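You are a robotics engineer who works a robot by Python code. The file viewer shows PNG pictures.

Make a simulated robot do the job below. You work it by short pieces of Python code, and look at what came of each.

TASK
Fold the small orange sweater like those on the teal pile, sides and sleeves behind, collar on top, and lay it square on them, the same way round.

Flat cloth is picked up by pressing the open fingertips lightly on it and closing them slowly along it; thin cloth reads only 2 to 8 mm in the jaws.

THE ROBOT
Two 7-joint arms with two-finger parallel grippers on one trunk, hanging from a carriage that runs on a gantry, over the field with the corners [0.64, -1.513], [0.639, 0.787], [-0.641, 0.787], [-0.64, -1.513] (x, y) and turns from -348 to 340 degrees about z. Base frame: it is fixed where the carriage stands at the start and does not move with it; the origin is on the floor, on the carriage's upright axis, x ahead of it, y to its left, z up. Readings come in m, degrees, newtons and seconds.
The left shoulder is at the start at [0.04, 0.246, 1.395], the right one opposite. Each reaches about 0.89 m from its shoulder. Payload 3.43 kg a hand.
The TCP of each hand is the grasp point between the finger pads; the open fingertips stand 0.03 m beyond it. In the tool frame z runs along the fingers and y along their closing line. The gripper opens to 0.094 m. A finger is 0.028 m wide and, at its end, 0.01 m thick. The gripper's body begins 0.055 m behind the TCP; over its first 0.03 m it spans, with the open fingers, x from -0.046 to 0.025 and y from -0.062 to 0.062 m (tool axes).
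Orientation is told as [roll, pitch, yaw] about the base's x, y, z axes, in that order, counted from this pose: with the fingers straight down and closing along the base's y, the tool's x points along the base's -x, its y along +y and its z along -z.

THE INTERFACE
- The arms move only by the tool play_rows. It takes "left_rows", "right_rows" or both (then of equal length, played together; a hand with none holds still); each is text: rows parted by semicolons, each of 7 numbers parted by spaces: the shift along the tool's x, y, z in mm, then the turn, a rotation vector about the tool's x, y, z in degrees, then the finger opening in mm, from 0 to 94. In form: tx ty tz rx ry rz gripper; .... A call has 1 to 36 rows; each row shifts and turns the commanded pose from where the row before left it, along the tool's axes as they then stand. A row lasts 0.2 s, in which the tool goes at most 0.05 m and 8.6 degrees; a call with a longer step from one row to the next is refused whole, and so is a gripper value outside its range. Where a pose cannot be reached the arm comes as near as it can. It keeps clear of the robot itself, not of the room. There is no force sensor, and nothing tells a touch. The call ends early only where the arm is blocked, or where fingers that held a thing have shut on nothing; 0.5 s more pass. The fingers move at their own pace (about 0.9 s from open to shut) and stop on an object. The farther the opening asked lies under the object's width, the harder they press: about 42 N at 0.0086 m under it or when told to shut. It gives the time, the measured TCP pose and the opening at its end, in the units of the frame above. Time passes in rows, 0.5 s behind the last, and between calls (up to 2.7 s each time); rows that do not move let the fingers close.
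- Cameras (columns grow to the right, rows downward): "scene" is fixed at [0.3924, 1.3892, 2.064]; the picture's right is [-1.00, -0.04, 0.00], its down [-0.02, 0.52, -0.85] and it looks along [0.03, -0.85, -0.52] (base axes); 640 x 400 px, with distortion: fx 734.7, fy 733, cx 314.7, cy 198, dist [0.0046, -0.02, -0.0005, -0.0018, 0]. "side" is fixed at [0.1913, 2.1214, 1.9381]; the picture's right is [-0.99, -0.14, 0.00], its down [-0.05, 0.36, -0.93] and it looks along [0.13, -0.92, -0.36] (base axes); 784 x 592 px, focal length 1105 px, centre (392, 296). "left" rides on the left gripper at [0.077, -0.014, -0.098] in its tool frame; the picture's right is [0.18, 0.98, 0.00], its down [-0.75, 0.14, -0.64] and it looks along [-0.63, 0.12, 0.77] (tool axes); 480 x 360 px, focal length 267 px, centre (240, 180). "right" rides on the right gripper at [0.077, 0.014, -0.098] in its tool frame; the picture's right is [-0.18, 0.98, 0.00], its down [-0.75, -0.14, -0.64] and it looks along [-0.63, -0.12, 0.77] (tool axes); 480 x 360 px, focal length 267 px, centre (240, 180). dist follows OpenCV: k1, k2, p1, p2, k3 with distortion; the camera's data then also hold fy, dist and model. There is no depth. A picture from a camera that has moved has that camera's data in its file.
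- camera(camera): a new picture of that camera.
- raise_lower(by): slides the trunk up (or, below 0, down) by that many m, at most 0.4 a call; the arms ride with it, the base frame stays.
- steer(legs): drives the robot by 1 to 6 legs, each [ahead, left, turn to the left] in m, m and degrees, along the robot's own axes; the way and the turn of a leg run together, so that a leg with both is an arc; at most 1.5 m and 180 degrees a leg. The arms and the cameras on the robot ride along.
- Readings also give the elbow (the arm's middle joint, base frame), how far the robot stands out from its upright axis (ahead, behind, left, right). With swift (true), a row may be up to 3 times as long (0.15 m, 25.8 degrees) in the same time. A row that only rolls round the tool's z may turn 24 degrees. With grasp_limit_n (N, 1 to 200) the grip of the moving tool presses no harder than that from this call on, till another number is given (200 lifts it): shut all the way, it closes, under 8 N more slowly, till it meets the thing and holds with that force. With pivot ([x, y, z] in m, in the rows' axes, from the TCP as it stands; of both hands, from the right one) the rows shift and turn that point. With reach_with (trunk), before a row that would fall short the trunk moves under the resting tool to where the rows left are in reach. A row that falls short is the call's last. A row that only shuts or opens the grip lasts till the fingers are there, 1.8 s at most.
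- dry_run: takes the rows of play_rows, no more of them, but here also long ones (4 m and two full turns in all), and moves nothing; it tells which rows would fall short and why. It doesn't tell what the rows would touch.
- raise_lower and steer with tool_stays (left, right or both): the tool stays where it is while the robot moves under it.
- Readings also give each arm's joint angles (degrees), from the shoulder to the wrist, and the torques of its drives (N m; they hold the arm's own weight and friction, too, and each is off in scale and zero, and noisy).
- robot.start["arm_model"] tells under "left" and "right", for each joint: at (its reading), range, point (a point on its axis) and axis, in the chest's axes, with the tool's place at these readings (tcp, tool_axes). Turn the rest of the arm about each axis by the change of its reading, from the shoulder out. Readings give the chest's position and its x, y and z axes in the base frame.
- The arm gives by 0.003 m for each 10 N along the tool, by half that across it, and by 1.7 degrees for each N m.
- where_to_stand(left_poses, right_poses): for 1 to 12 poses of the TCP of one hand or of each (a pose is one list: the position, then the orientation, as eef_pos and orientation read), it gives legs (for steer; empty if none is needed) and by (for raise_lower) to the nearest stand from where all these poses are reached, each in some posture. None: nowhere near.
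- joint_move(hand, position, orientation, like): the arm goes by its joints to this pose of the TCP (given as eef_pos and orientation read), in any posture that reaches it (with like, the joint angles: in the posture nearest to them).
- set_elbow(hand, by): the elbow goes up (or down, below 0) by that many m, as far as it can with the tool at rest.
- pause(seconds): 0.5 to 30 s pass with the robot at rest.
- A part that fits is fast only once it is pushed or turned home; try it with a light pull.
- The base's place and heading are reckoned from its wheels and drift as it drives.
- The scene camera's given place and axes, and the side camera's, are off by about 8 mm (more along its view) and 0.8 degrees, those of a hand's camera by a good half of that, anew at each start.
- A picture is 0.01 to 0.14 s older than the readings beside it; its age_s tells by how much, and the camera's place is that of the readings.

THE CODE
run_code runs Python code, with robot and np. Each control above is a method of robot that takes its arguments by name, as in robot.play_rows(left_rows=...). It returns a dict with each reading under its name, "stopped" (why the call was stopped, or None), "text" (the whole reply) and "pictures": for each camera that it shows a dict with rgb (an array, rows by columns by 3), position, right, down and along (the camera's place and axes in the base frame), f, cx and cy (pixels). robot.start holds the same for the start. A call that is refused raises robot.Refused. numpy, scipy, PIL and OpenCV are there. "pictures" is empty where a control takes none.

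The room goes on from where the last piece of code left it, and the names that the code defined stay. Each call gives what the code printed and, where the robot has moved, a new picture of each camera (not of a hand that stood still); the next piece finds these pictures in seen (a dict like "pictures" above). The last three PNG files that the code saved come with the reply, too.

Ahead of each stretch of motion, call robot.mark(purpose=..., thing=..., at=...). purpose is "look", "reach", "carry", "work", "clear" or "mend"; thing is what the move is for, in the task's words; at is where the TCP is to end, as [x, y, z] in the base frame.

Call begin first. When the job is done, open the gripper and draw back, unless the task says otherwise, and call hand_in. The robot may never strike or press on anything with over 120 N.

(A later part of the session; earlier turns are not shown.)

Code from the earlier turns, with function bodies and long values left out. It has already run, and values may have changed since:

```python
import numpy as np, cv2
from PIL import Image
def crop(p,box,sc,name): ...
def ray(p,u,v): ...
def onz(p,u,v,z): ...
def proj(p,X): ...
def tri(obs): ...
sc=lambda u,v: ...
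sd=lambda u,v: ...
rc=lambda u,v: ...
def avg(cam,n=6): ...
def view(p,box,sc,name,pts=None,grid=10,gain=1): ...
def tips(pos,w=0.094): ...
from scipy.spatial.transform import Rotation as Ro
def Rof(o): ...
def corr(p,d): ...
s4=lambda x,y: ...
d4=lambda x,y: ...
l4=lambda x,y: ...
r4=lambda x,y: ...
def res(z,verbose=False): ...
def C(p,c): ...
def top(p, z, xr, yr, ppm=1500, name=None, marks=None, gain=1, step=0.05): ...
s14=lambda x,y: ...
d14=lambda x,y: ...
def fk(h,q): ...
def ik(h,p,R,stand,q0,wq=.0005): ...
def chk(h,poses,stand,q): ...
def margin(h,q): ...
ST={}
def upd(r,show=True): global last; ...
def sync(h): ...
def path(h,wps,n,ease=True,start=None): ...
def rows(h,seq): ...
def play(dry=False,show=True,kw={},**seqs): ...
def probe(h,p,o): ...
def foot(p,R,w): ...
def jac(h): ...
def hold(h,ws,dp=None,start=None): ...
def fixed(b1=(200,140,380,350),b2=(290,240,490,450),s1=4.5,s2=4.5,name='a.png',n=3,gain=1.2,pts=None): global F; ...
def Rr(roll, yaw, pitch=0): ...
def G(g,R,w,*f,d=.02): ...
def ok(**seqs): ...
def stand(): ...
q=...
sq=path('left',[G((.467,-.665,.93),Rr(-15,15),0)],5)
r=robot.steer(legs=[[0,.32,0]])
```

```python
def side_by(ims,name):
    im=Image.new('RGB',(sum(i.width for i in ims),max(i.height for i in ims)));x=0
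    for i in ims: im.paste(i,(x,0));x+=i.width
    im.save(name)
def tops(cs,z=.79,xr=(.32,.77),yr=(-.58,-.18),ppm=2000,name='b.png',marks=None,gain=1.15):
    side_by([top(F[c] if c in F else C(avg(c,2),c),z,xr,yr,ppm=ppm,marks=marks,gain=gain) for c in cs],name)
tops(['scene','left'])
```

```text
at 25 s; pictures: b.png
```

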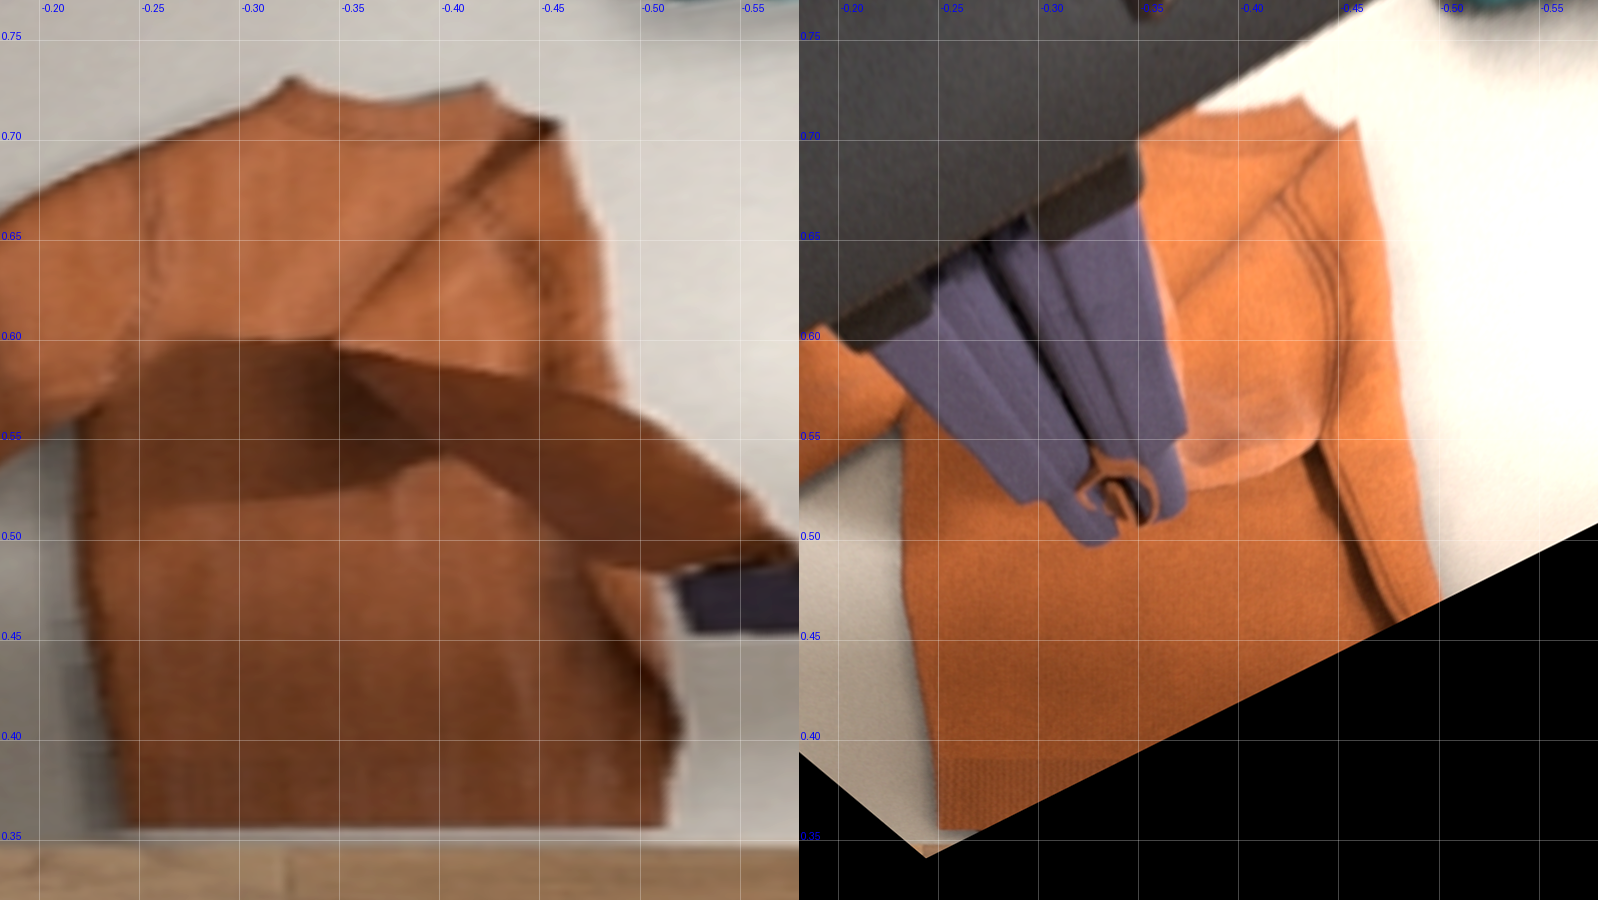

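```python
st=stand();print(st)
def world(h,q,st):
    p,R,pts=fk(h,q);Rb=Ro.from_euler('z',st[2],degrees=True).as_matrix();o=np.array([st[0],st[1],st[3]])
    return Rb@p+o,Rb@R,pts@Rb.T+o
for q0 in([10,25,-55,100,-50,-85,50],[20,45,-70,100,-65,-60,90],[0,15,-35,100,-30,-90,40]):
    q,e,er,pts=ik('right',(.378,-.555,.90),Rof((0,0,0)),st,np.array(q0,float),wq=.002);print(q.round(),round(e,4),pts[3].round(2))
    chk('right',[((.372,-.515,.808),(0,0,0)),((.372,-.46,.86),(-10,0,0)),((.372,-.42,.82),(-25,0,0))],st,q)
    for t in np.linspace(0,1,6):
        p,R,pts=world('right',ST['right']['q']*(1-t)+q*t,st);print('   ',p.round(2),R[:,2].round(2))
sq=path('right',[((.40,-.62,.95),(0,0,0),60),((.372,-.515,.808),(0,0,0),45),((.372,-.46,.86),(-10,0,0),0),((.372,-.42,.82),(-25,0,0),0)],30)
print(ok(right=sq))
```

```text
(0.1454, -0.4401, np.float64(0.8250847010545246), 1.3952)
[-27.   7. -20. 124. -27. -97.  48.] 0.0 [ 0.06 -0.72  1.08]
right (0.372, -0.515, 0.808) err 0.000 0.0 [-16.  16. -37. 106. -19. -83.  60.] elbow [ 0.12 -0.76  1.07]
right (0.372, -0.46, 0.86) err 0.000 0.0 [  -4.   13.  -55.  106.  -10. -102.   66.] elbow [ 0.18 -0.73  1.06]
right (0.372, -0.42, 0.82) err 0.000 0.0 [   8.    3.  -70.   84.   -2. -108.   71.] elbow [ 0.25 -0.67  1.06]
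    [ 0.48 -0.91  1.08] [ 0. -0. -1.]
    [ 0.47 -0.89  0.99] [ 0.17  0.01 -0.99]
    [ 0.45 -0.84  0.93] [ 0.27 -0.01 -0.96]
    [ 0.43 -0.77  0.88] [ 0.27 -0.06 -0.96]
    [ 0.41 -0.67  0.87] [ 0.18 -0.07 -0.98]
    [ 0.38 -0.55  0.9 ] [ 0. -0. -1.]
[ 44.  34. -89. 119. -84. -45. 172.] 0.0024 [ 0.4  -0.85  1.18]
right (0.372, -0.515, 0.808) err 0.000 0.0 [ 28.  27. -81. 100. -71. -57. 149.] elbow [ 0.34 -0.81  1.12]
right (0.372, -0.46, 0.86) err 0.017 7.5 [ 43.  13. -94.  97. -84. -46. 172.] elbow [ 0.42 -0.73  1.15]
right (0.372, -0.42, 0.82) err 0.030 8.3 [  49.  -15. -114.   59.  -84.  -26.  172.] elbow [ 0.42 -0.57  1.18]
    [ 0.48 -0.91  1.08] [ 0. -0. -1.]
    [ 0.43 -0.88  1.  ] [-0.07  0.06 -1.  ]
    [ 0.41 -0.8   0.94] [-0.12  0.13 -0.98]
    [ 0.4  -0.69  0.91] [-0.15  0.16 -0.98]
    [ 0.39 -0.6   0.9 ] [-0.13  0.12 -0.98]
    [ 0.38 -0.56  0.9 ] [-0.    0.02 -1.  ]
[-26.  10. -23. 124. -18. -97.  44.] 0.0 [ 0.07 -0.73  1.08]
right (0.372, -0.515, 0.808) err 0.000 0.0 [-17.  16. -38. 106. -12. -83.  54.] elbow [ 0.12 -0.76  1.07]
right (0.372, -0.46, 0.86) err 0.000 0.0 [  -4.   13.  -56.  106.   -6. -102.   63.] elbow [ 0.19 -0.74  1.06]
right (0.372, -0.42, 0.82) err 0.000 0.0 [   8.    3.  -70.   84.   -1. -108.   70.] elbow [ 0.25 -0.67  1.06]
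    [ 0.48 -0.91  1.08] [ 0. -0. -1.]
    [ 0.47 -0.89  0.99] [ 0.18  0.02 -0.98]
    [ 0.46 -0.84  0.93] [ 0.3  -0.01 -0.95]
    [ 0.44 -0.76  0.89] [ 0.31 -0.07 -0.95]
    [ 0.41 -0.67  0.87] [ 0.2  -0.08 -0.98]
    [ 0.38 -0.55  0.9 ] [ 0. -0. -1.]
right hand would fall short: row 13, 14, 15, 16, 17, 18, 19, 20, 21, 22, 23, 24, 25, 26, 27, 28, 29, 30 (row 13: joint 1, 2, 7 at its end (1 is at the shoulder); short by 0.014 m and 0.0 degrees; another posture of the arm reaches the last pose; with reach_with the robot looks for a place from which the rows are in reach)
False
at 25 s; pictures: scene, side
```

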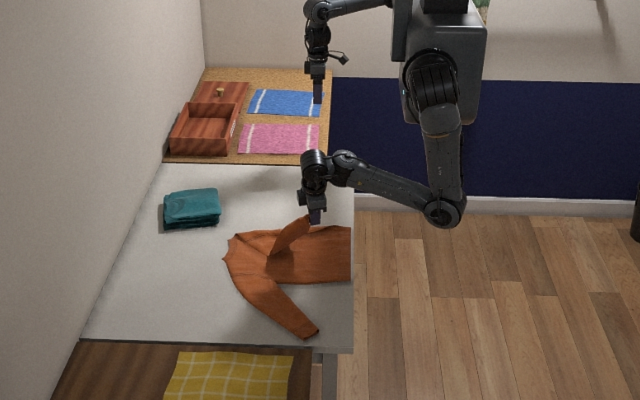

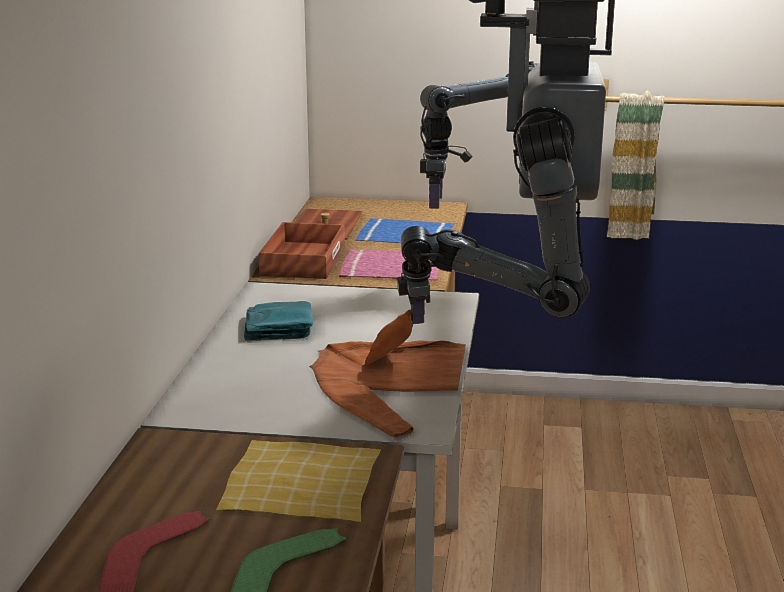

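```python
robot.mark(purpose='reach',thing="the orange sweater's right hem corner",at=[.372,-.515,.808])
q,e,er,pts=ik('right',(.376,-.545,.895),Rof((0,0,0)),st,np.array([-15,24,-42,124,-15,-97,60.]),wq=.002);print(q.round())
r=robot.joint_move(hand='right',position=[.376,-.545,.895],orientation=[0,0,0],like=[float(v) for v in q]);upd(r);sync('right')
F={}
tops(['right'],z=.784,xr=(.32,.52),yr=(-.60,-.40),ppm=4500,marks=foot(np.array([.372,-.515,.81]),Rof((0,0,0)),.045))
```

```text
[-25.  12. -28. 123. -13. -96.  44.]
left [0.4624, -0.3336, 0.9489] [-14.5, 3.7, 14.9] w 0.0066 q [-15.4, -2.1, -20.9, 121.4, 28.8, -104.2, 6.2] tq [3.84, -2.63, 0.63, 8.44, -0.23, 0.05, 0.01] elb [0.12, -0.217, 1.061]
right [0.376, -0.5439, 0.8948] [0.0, 0.1, 0.0] w 0.0941 q [-24.1, 13.2, -29.2, 123.0, -9.5, -95.8, 42.1] tq [1.82, -0.01, 0.43, 7.31, -0.08, 0.16, 0.03] elb [0.079, -0.749, 1.08]
t 28.5 stopped None [0.1435, -0.4411, 1.0] [0.1454, -0.4398, 1.3952]
at 28 s; pictures: scene, right, side, b.png
```

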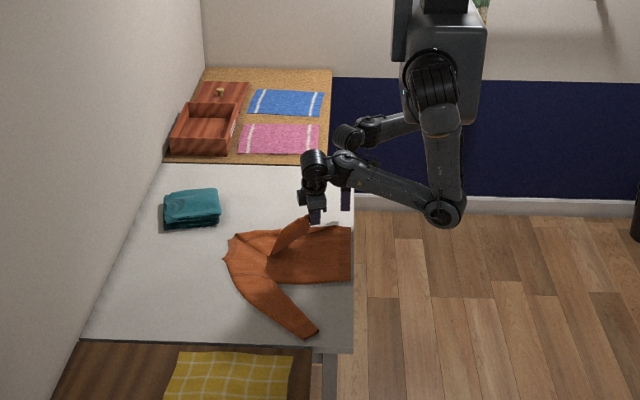

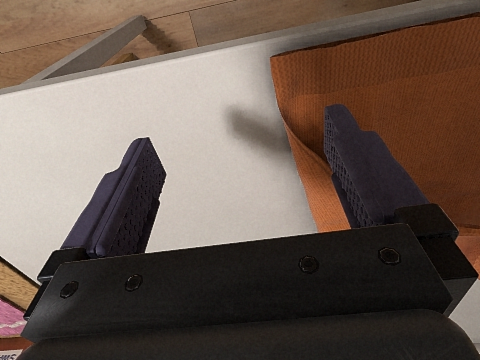

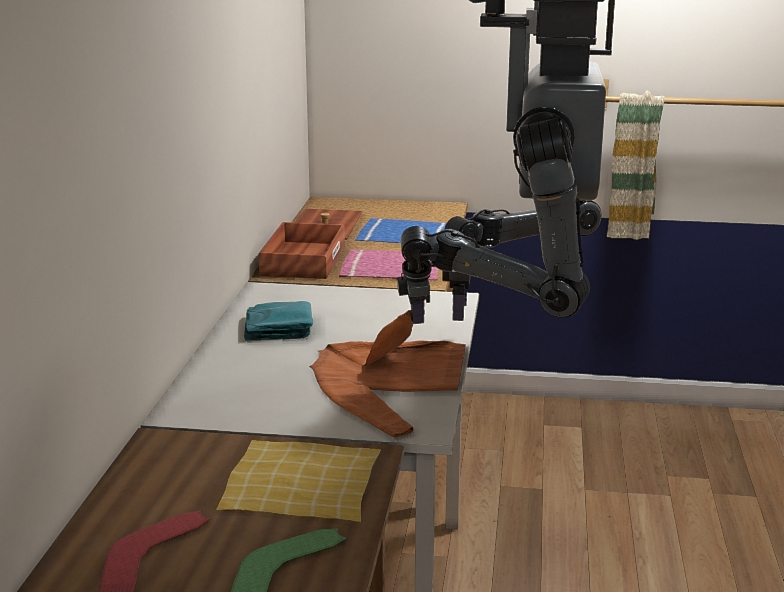

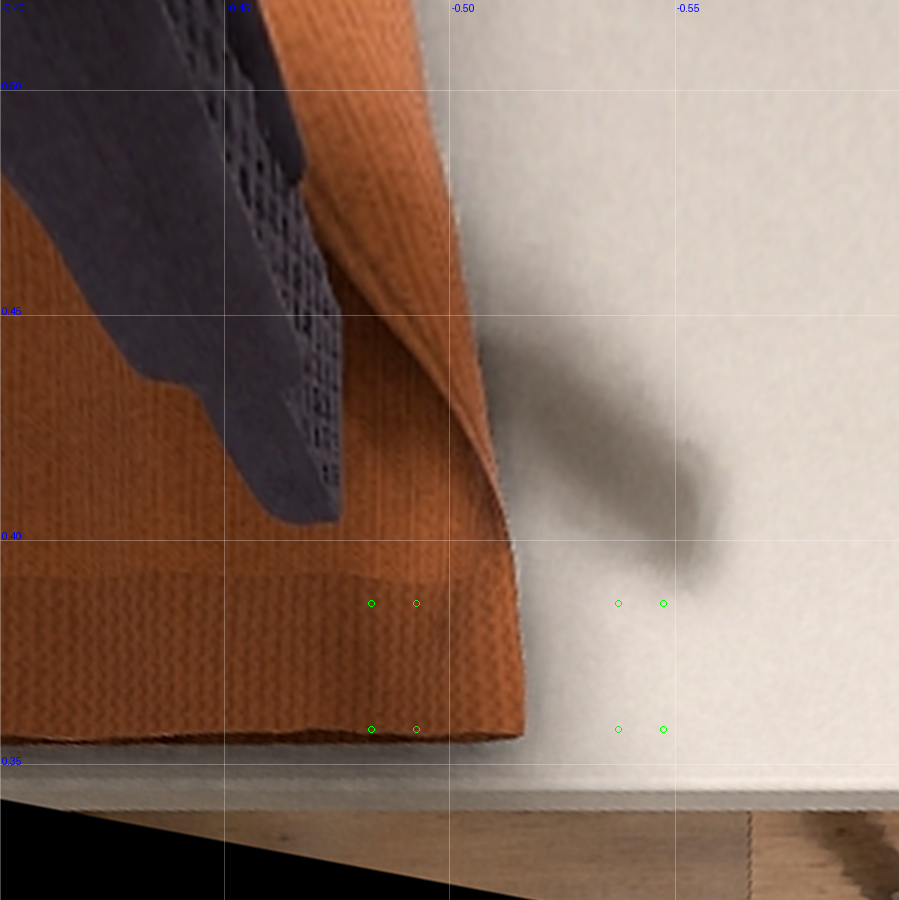

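```python
sq=path('right',[((.373,-.516,.845),(0,0,0),42),((.372,-.513,.809),(0,0,0),38)],7)
sq+=hold('right',[38],start=sq[-1])
if ok(right=sq):
    r=play(right=sq)
    a=r['pictures']['right']['rgb']
    sq=hold('right',[31,24,17,10],dp=[0,.014,0]);sq+=hold('right',[0,0],dp=[0,.002,0],start=sq[-1])
    r=play(right=sq)
    side_by([Image.fromarray(np.clip(x*1.5,0,255).astype(np.uint8)).crop((100,20,400,240)).resize((900,660),Image.BICUBIC) for x in(a,r['pictures']['right']['rgb'])],'a.png')
```

```text
left [0.4624, -0.3338, 0.949] [-14.5, 3.7, 14.9] w 0.0066 q [-15.4, -2.1, -20.9, 121.3, 28.8, -104.2, 6.2] tq [3.51, -2.89, 0.85, 8.65, -0.13, 0.19, 0.03] elb [0.12, -0.217, 1.062]
right [0.3726, -0.5131, 0.8123] [0.1, 0.0, 0.1] w 0.0378 q [-17.3, 15.4, -38.6, 106.9, -8.0, -83.9, 49.7] tq [0.73, -0.15, 1.08, 2.94, -0.01, 0.43, -0.02] elb [0.115, -0.758, 1.071]
t 30.1 stopped None [0.1435, -0.4412, 1.0] [0.1453, -0.4399, 1.3955]
right off mm [ 0.6 -0.1  3.3] deg 0.1
Traceback (most recent call last):
  File "code25", line 6, in <module>
    a=r['pictures']['right']['rgb']
      ~~~~~~~~~~~~~^^^^^^^^^
KeyError: 'right'
at 30 s; pictures: scene, right, side
```

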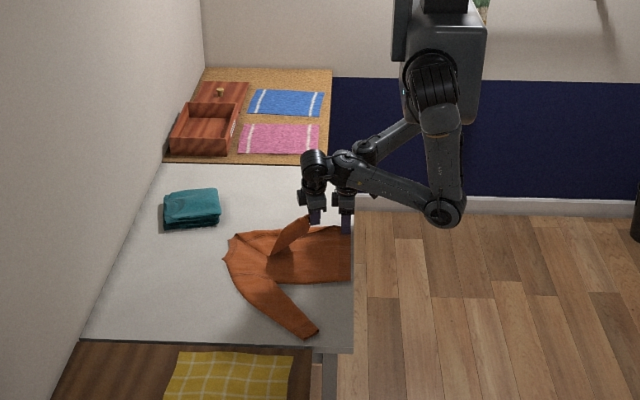

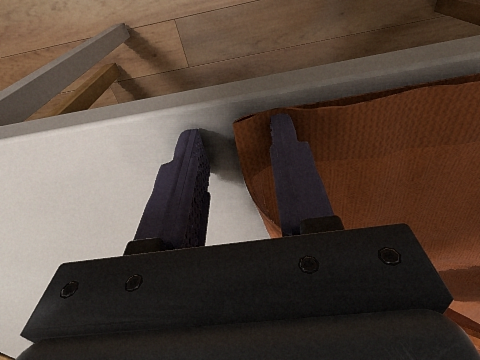

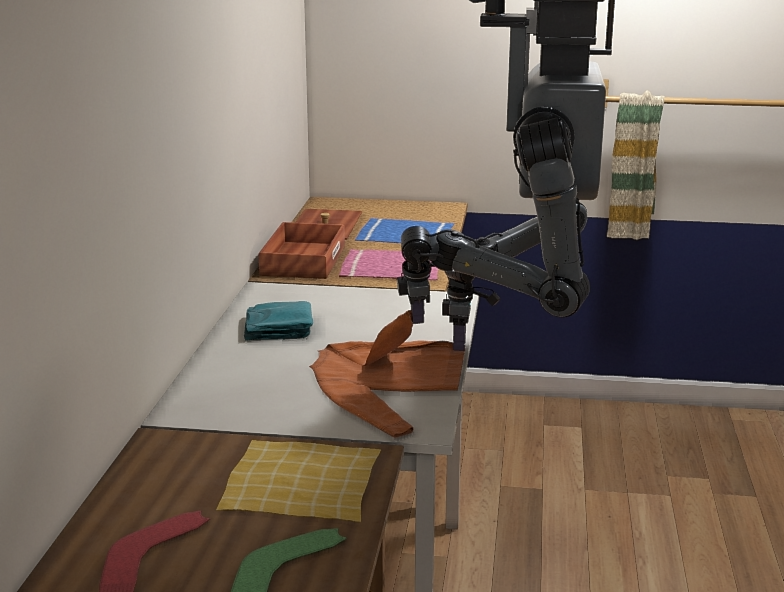

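```python
def handpic(h,box=(100,20,400,240),sc=3,gain=1.4):
    return Image.fromarray(np.clip(avg(h,2)['rgb']*float(gain),0,255).astype(np.uint8)).crop(box).resize((int((box[2]-box[0])*sc),int((box[3]-box[1])*sc)),Image.BICUBIC)
sq=hold('right',[31,24,17,10],dp=[0,.014,.0015]);sq+=hold('right',[0,0],dp=[0,.002,0],start=sq[-1])
r=play(right=sq)
handpic('right',sc=4,gain=1.8).save('a.png')
```

```text
left [0.4627, -0.3338, 0.9489] [-14.5, 3.7, 14.9] w 0.0066 q [-15.4, -2.1, -20.9, 121.3, 28.8, -104.2, 6.2] tq [3.71, -2.19, 0.65, 8.52, -0.2, -0.02, 0.05] elb [0.12, -0.217, 1.061]
right [0.3726, -0.4979, 0.8126] [-0.2, -0.1, 0.1] w 0.0024 q [-15.0, 15.2, -42.2, 105.8, -6.6, -84.6, 51.6] tq [1.92, -1.08, 0.19, 4.74, -0.05, 0.26, 0.02] elb [0.127, -0.755, 1.068]
t 31.7 stopped None [0.1435, -0.4412, 1.0] [0.1456, -0.4399, 1.3952]
right off mm [ 0.6 -0.9  2.1] deg 0.2
at 32 s; pictures: scene, right, side, a.png
```

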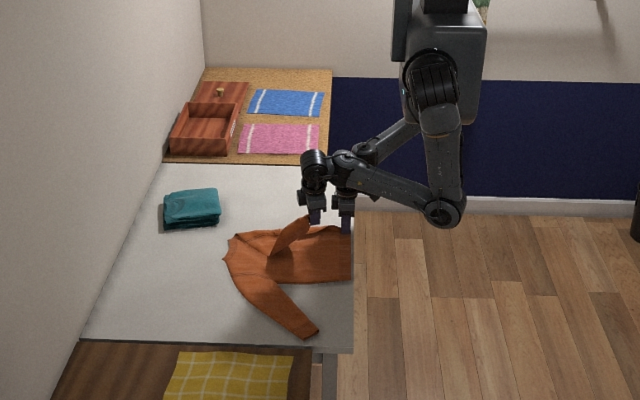

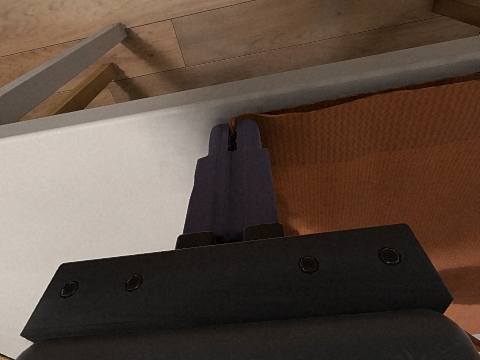

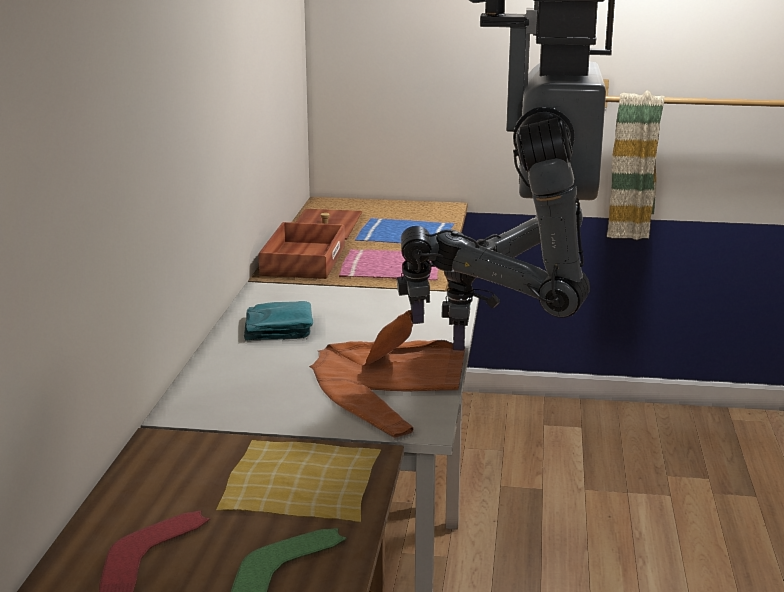

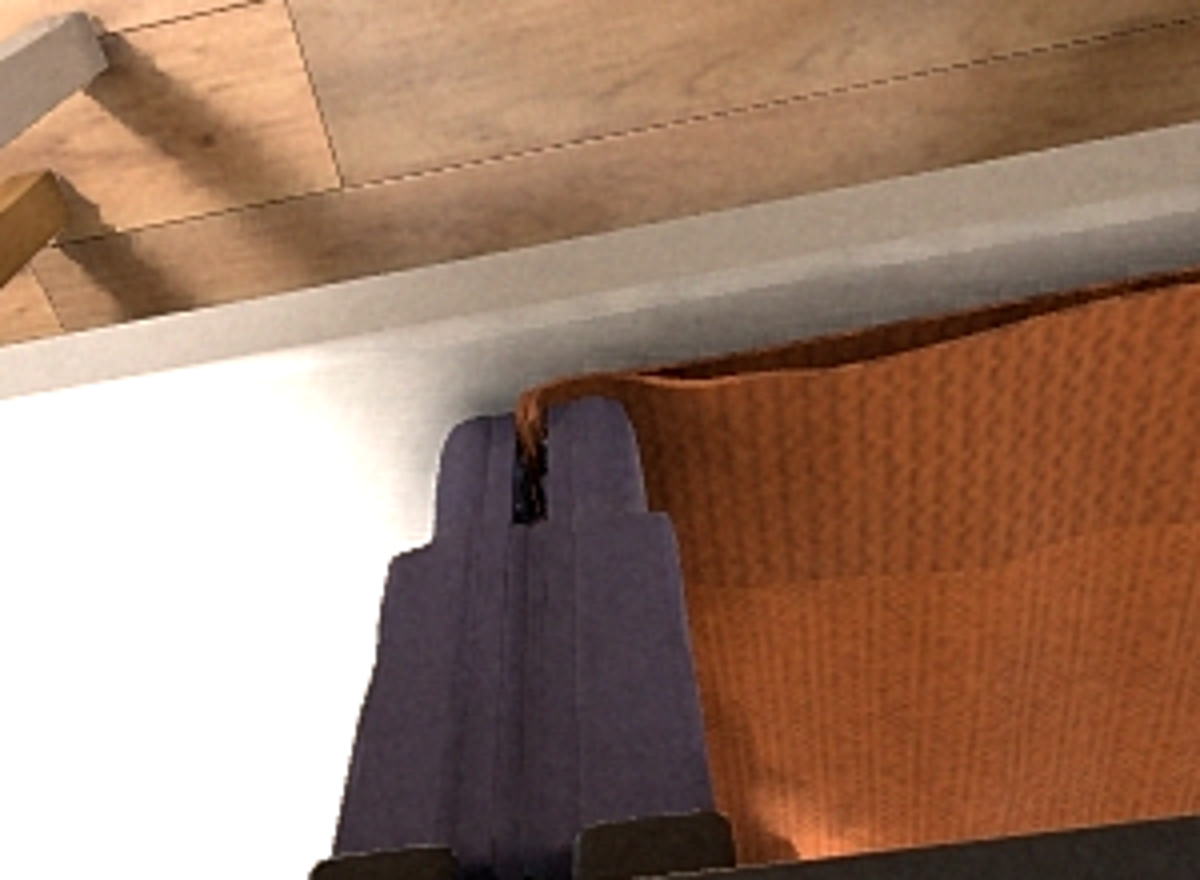

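```python
robot.mark(purpose='work',thing="fold the sweater's right side over its back",at=[.372,-.42,.823])
T=lambda g,R,w,*f:G(g,R,w,*f,d=.03)
sr=path('right',[T((.372,-.488,.803),Rr(-5,0),0),T((.372,-.463,.812),Rr(-16,0),0),T((.372,-.436,.797),Rr(-28,0),0)],12)
sl=path('left',[G((.475,-.28,.905),Rr(-20,8),0),G((.485,-.235,.86),Rr(-25,0),0)],12)
if ok(left=sl,right=sr):
    play(left=sl,right=sr)
    fixed((210,150,370,320),(300,260,480,420),5,5)
    tops(['scene','left','right'],ppm=1600,yr=(-.56,-.2))
```

```text
left hand would fall short: row 3, 4, 5, 6, 7, 8, 9, 10, 11, 12 (row 3: the arm would meet the robot's body; short by 0.011 m and 1.0 degrees; another posture of the arm reaches the last pose; with reach_with the robot looks for a place from which the rows are in reach)
at 32 s; pictures: scene, side
```

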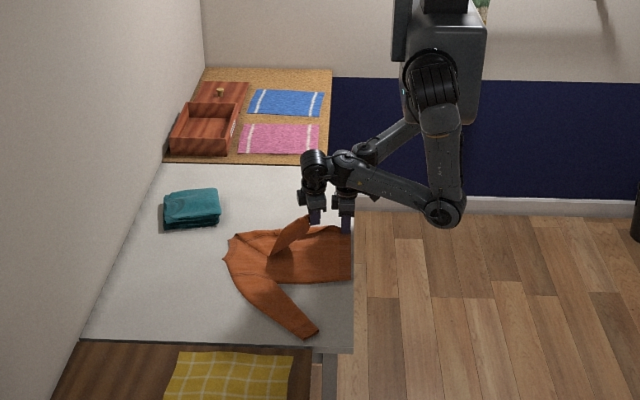

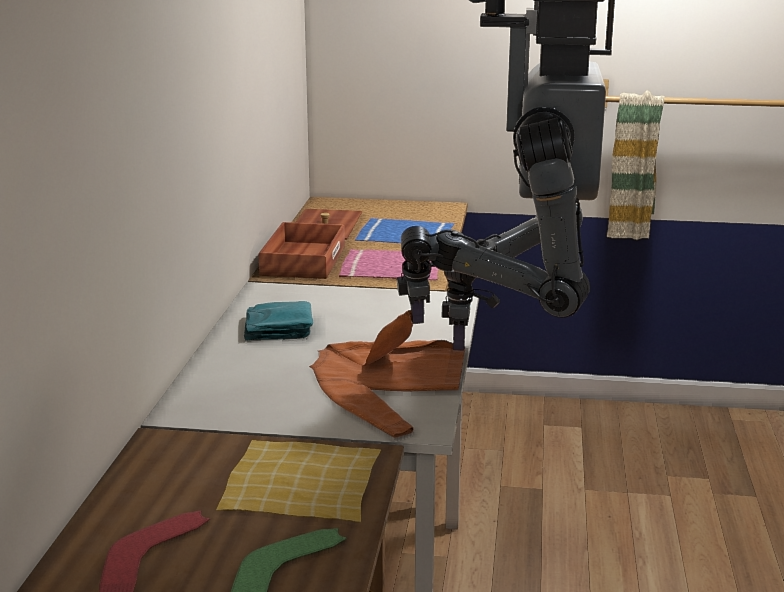

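```python
for ro in(-15,-10,-5,0):
    sl=path('left',[G((.475,-.28,.905),Rr((ro-15)/2,8),0),G((.485,-.235,.86),Rr(ro,0),0)],12)
    good=ok(left=sl,right=sr);print(ro,good)
    if good: break
if good:
    play(left=sl,right=sr)
    fixed((210,150,370,320),(300,260,480,420),5,5)
    tops(['scene','left','right'],ppm=1600,yr=(-.56,-.2))
```

```text
left hand would fall short: row 3, 4, 5, 6, 7, 8 (row 3: the arm would meet the robot's body; short by 0.008 m and 1.0 degrees; another posture of the arm reaches the last pose; with reach_with the robot looks for a place from which the rows are in reach)
-15 False
left hand would fall short: row 4, 5, 7 (row 4: the arm would meet the robot's body; short by 0.013 m and 2.0 degrees; another posture of the arm reaches the last pose; with reach_with the robot looks for a place from which the rows are in reach)
-10 False
-5 True
left [0.4845, -0.2335, 0.8796] [-4.9, -0.2, -0.1] w 0.0049 q [-15.5, -3.8, -2.8, 111.6, 4.5, -96.1, -3.7] tq [4.56, -1.52, 1.23, 8.6, 0.01, -0.02, 0.04] elb [0.122, -0.218, 1.061]
right [0.3717, -0.4229, 0.8244] [-28.0, -0.3, 0.1] w 0.0024 q [8.7, 2.3, -70.7, 83.3, -2.9, -110.3, 72.0] tq [6.07, -7.11, 2.65, 6.58, 0.1, -0.31, -0.04] elb [0.25, -0.669, 1.0611]
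t 34.8 stopped None [0.1435, -0.4411, 1.0] [0.1453, -0.4398, 1.3951]
left off mm [-0.5 -0.2 -0.3] deg 0.2
right off mm [-0.3 -1.   0.9] deg 0.3
at 37 s; pictures: scene, right, left, side, a.png, b.png
```

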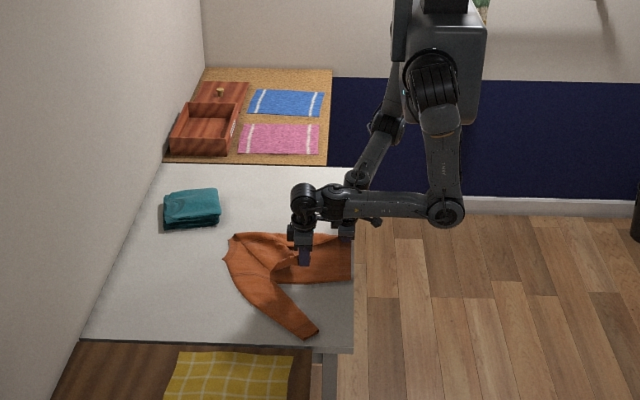

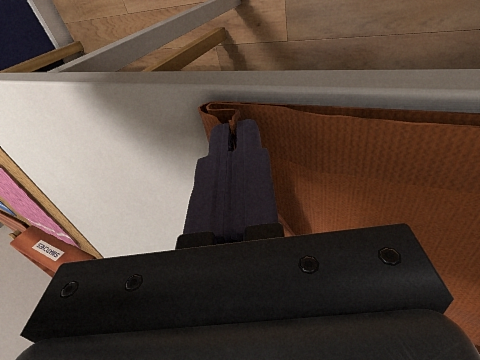

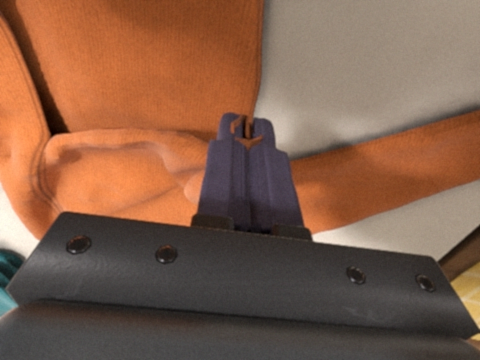

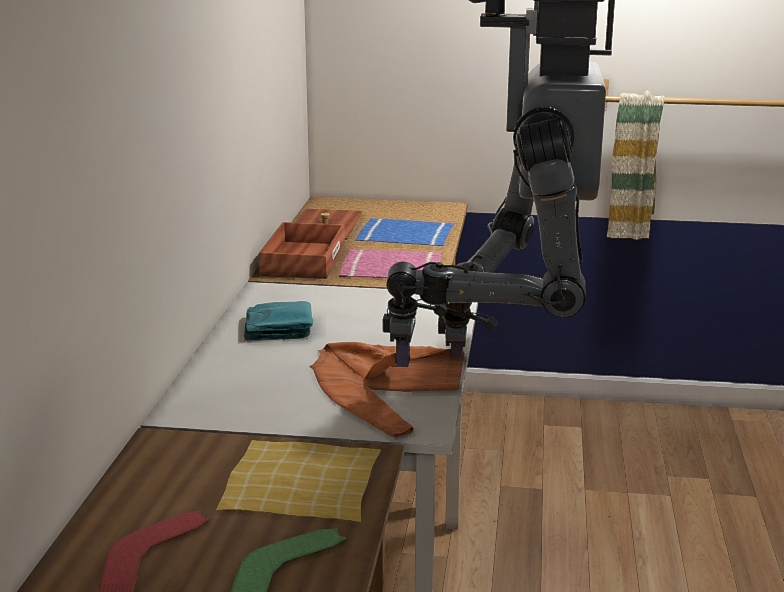

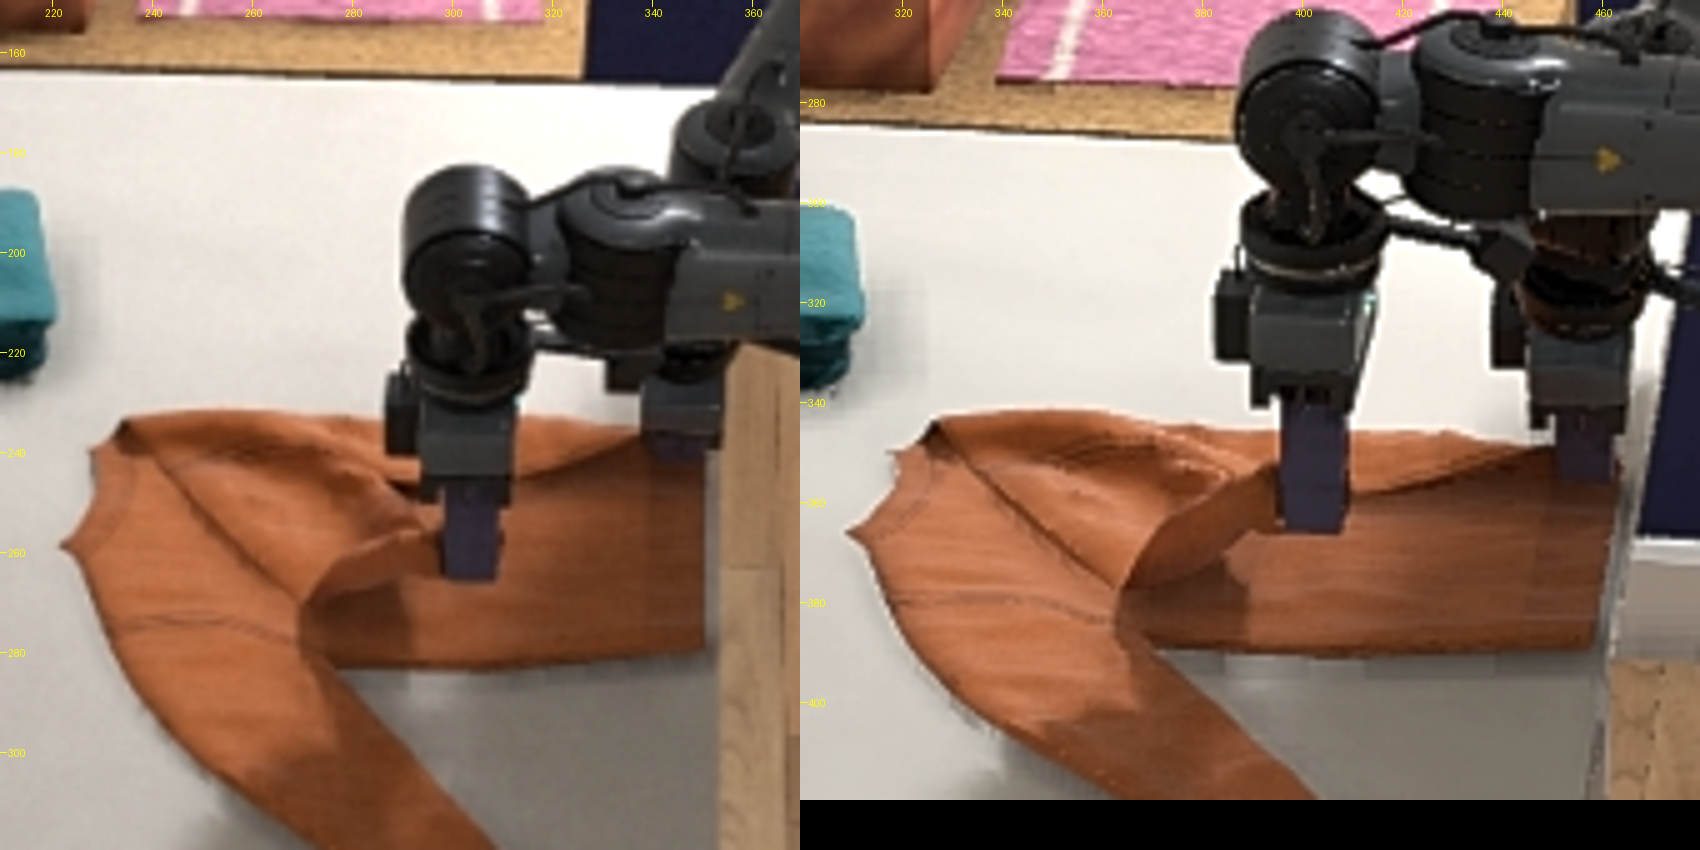

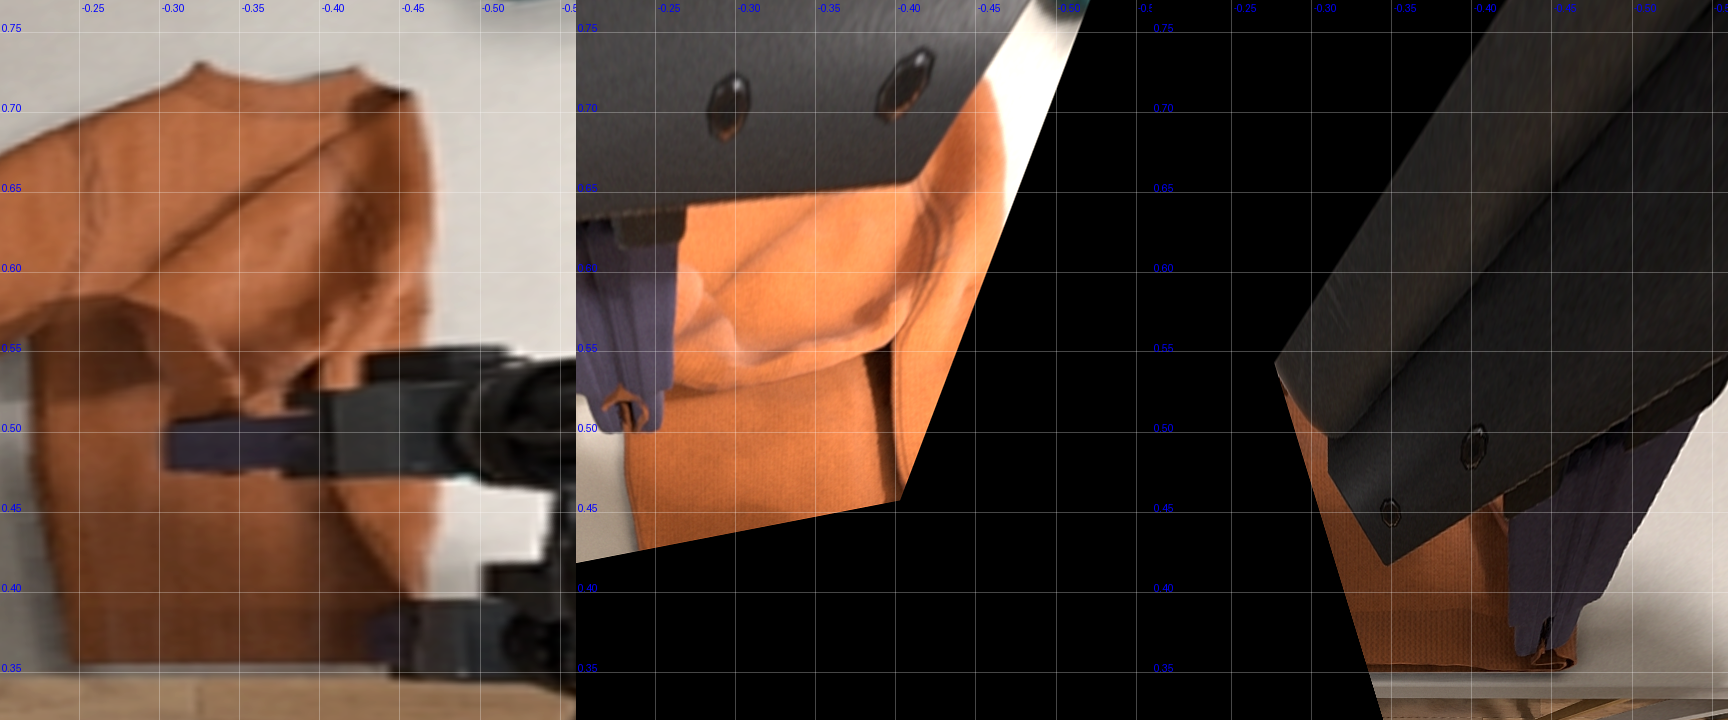

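```python
robot.mark(purpose='clear',thing="the sweater's right hem corner",at=[.37,-.62,.93])
sr=hold('right',[24,24],dp=[0,0,.002])
sr+=path('right',[T((.372,-.414,.806),Rr(-20,0),24),T((.372,-.42,.845),Rr(-12,0),24),((.372,-.51,.915),(0,0,0),40),((.38,-.64,.92),(0,0,0),60)],14,start=sr[-1])
if ok(right=sr):
    play(right=sr)
    fixed((210,150,370,320),(300,260,480,420),5,5)
    tops(['scene','right'],ppm=2000,yr=(-.56,-.2))
```

```text
left [0.4848, -0.2333, 0.8797] [-5.0, -0.1, 0.0] w 0.0049 q [-15.5, -3.9, -2.8, 111.6, 4.5, -96.1, -3.7] tq [3.43, -0.45, 1.25, 8.9, -0.1, -0.04, 0.09] elb [0.122, -0.218, 1.061]
right [0.3801, -0.6414, 0.9203] [0.1, 0.1, 0.0] w 0.0595 q [-33.8, 7.2, -10.5, 131.3, 1.3, -97.0, 12.2] tq [0.35, 1.55, 0.78, 6.72, 0.01, -0.03, 0.05] elb [0.028, -0.724, 1.098]
t 41.3 stopped None [0.1435, -0.4411, 1.0] [0.1453, -0.4398, 1.3951]
right off mm [ 0.1 -1.4  0.3] deg 0.1
at 43 s; pictures: scene, right, side, a.png, b.png
```

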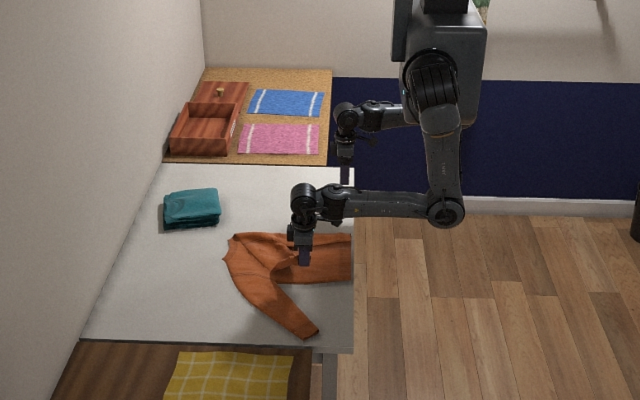

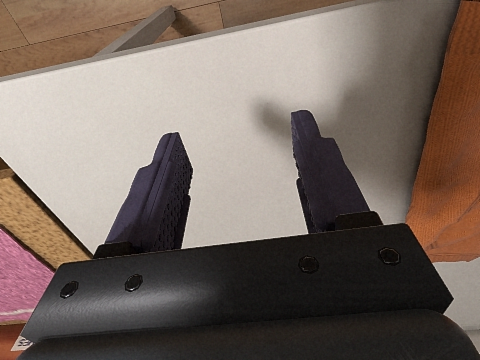

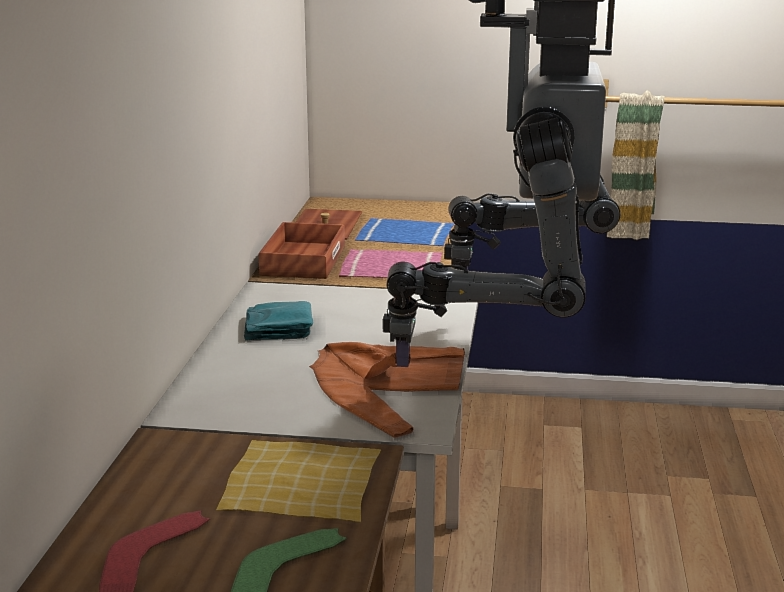

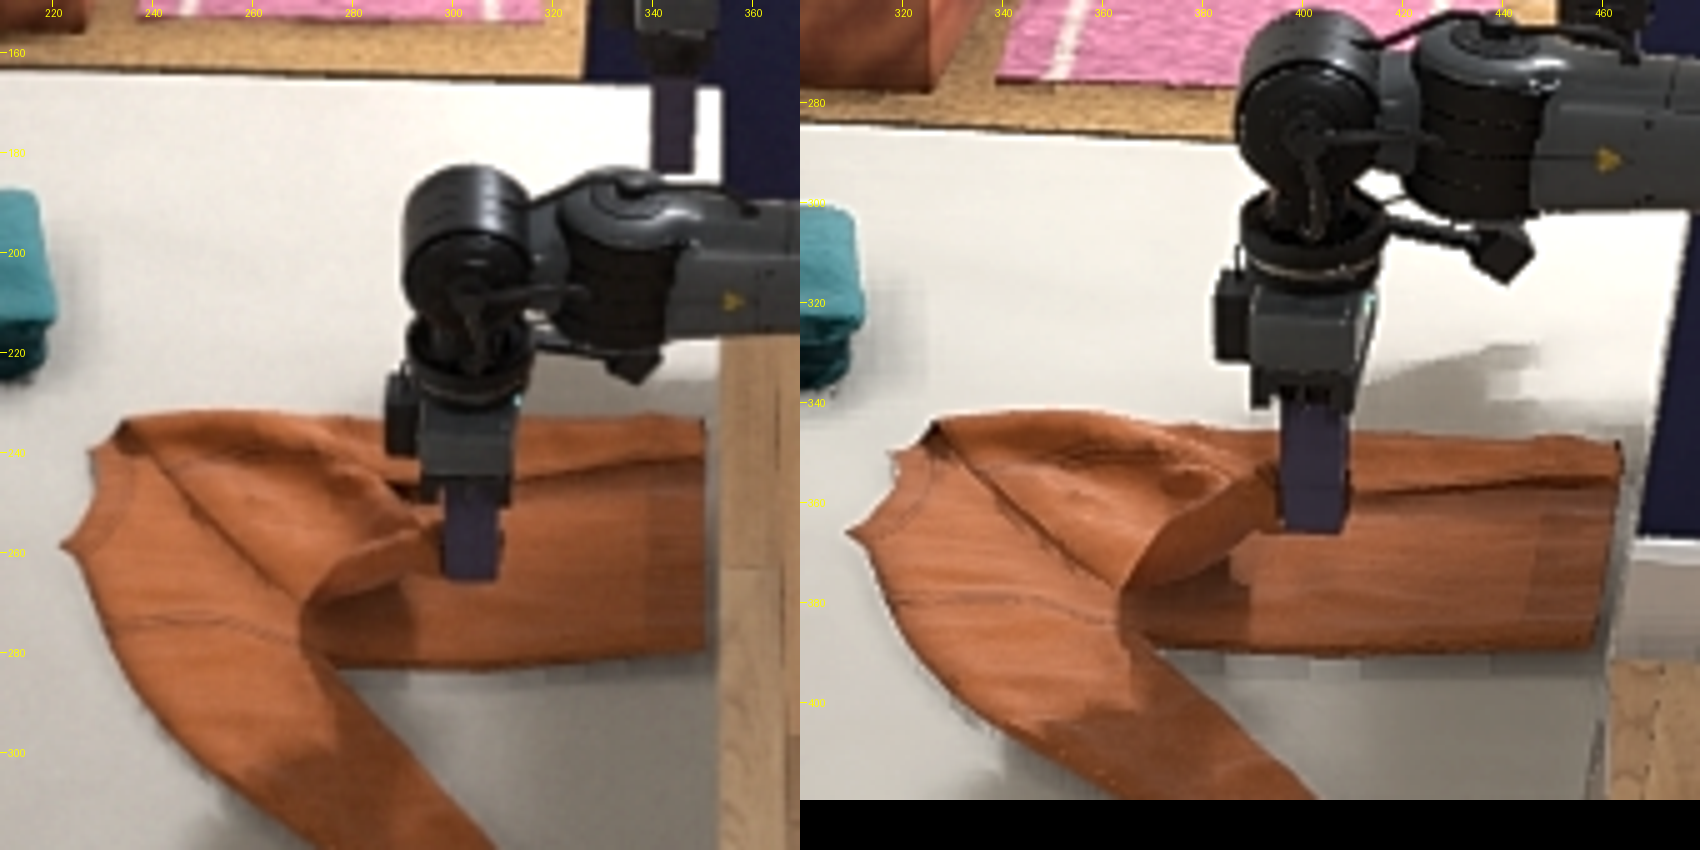

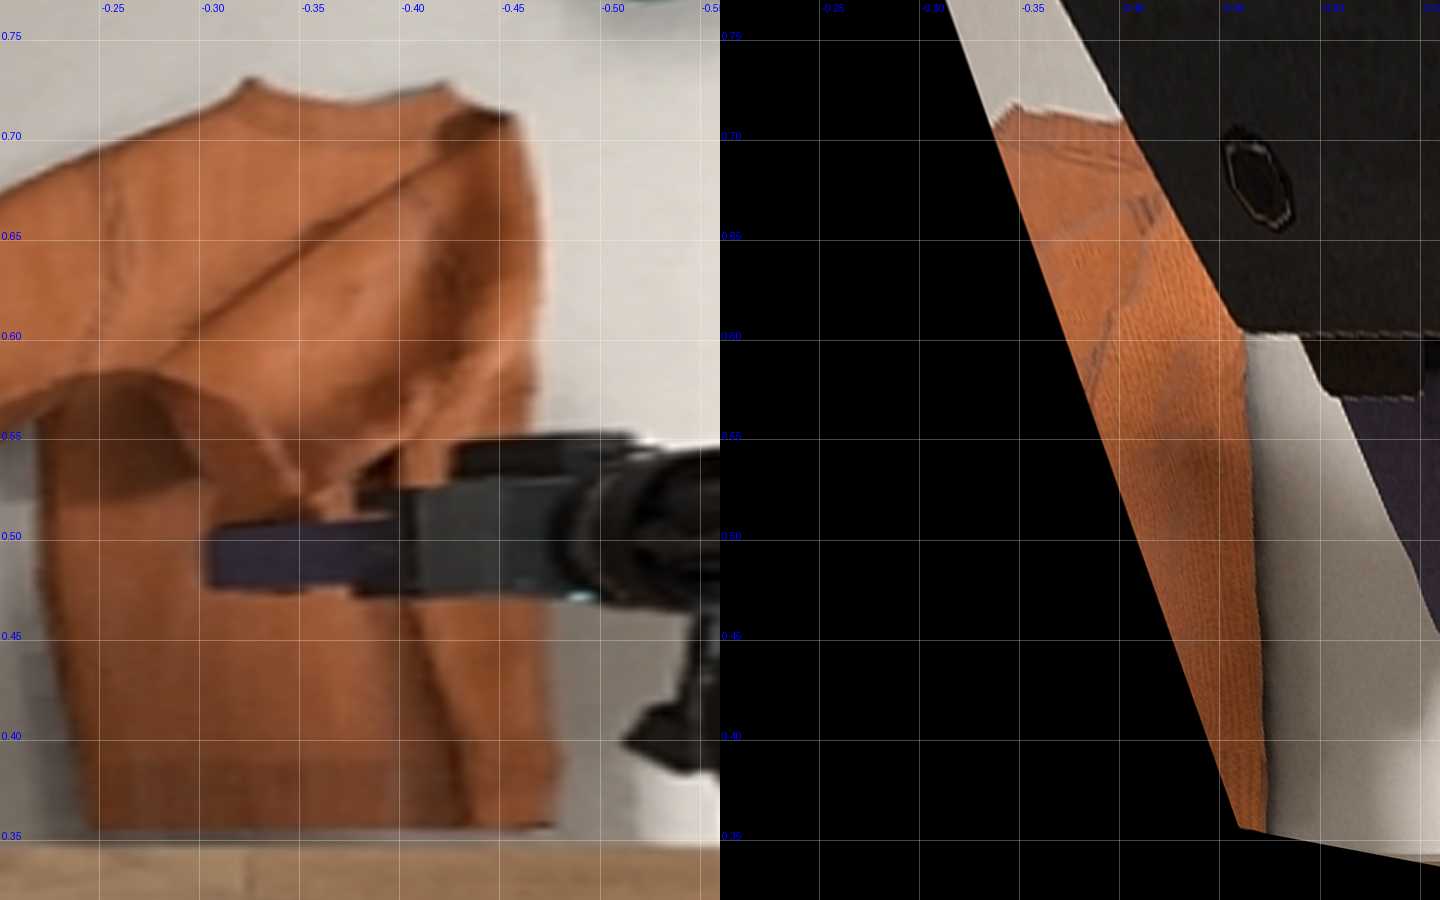

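```python
robot.mark(purpose='work',thing="fold the right sleeve down along the sweater's back",at=[.40,-.397,.83])
sl=path('left',[G((.462,-.28,.90),Rr(0,5),0),G((.43,-.35,.89),Rr(0,10),0),G((.405,-.395,.835),Rr(0,14),0)],13)
if ok(left=sl):
    play(left=sl)
    fixed((210,170,370,320),(300,280,480,420),5,5)
    tops(['scene','left'],ppm=2000,yr=(-.56,-.2))
```

```text
left [0.4049, -0.3953, 0.8552] [0.0, -0.1, 14.0] w 0.0049 q [-10.3, 11.6, -45.6, 108.1, 11.1, -92.6, 48.8] tq [3.1, -2.72, 2.03, 8.87, -0.02, 0.01, -0.01] elb [0.142, -0.147, 1.06]
right [0.3801, -0.6413, 0.9203] [0.0, 0.1, 0.0] w 0.0595 q [-33.7, 7.3, -10.6, 131.3, 1.3, -97.0, 12.4] tq [-0.29, 0.7, 0.91, 7.06, 0.0, 0.1, -0.03] elb [0.028, -0.725, 1.098]
t 46.9 stopped None [0.1435, -0.4411, 1.0] [0.1454, -0.4398, 1.3951]
left off mm [-0.1 -0.3  0.2] deg 0.1
at 49 s; pictures: scene, left, side, a.png, b.png
```

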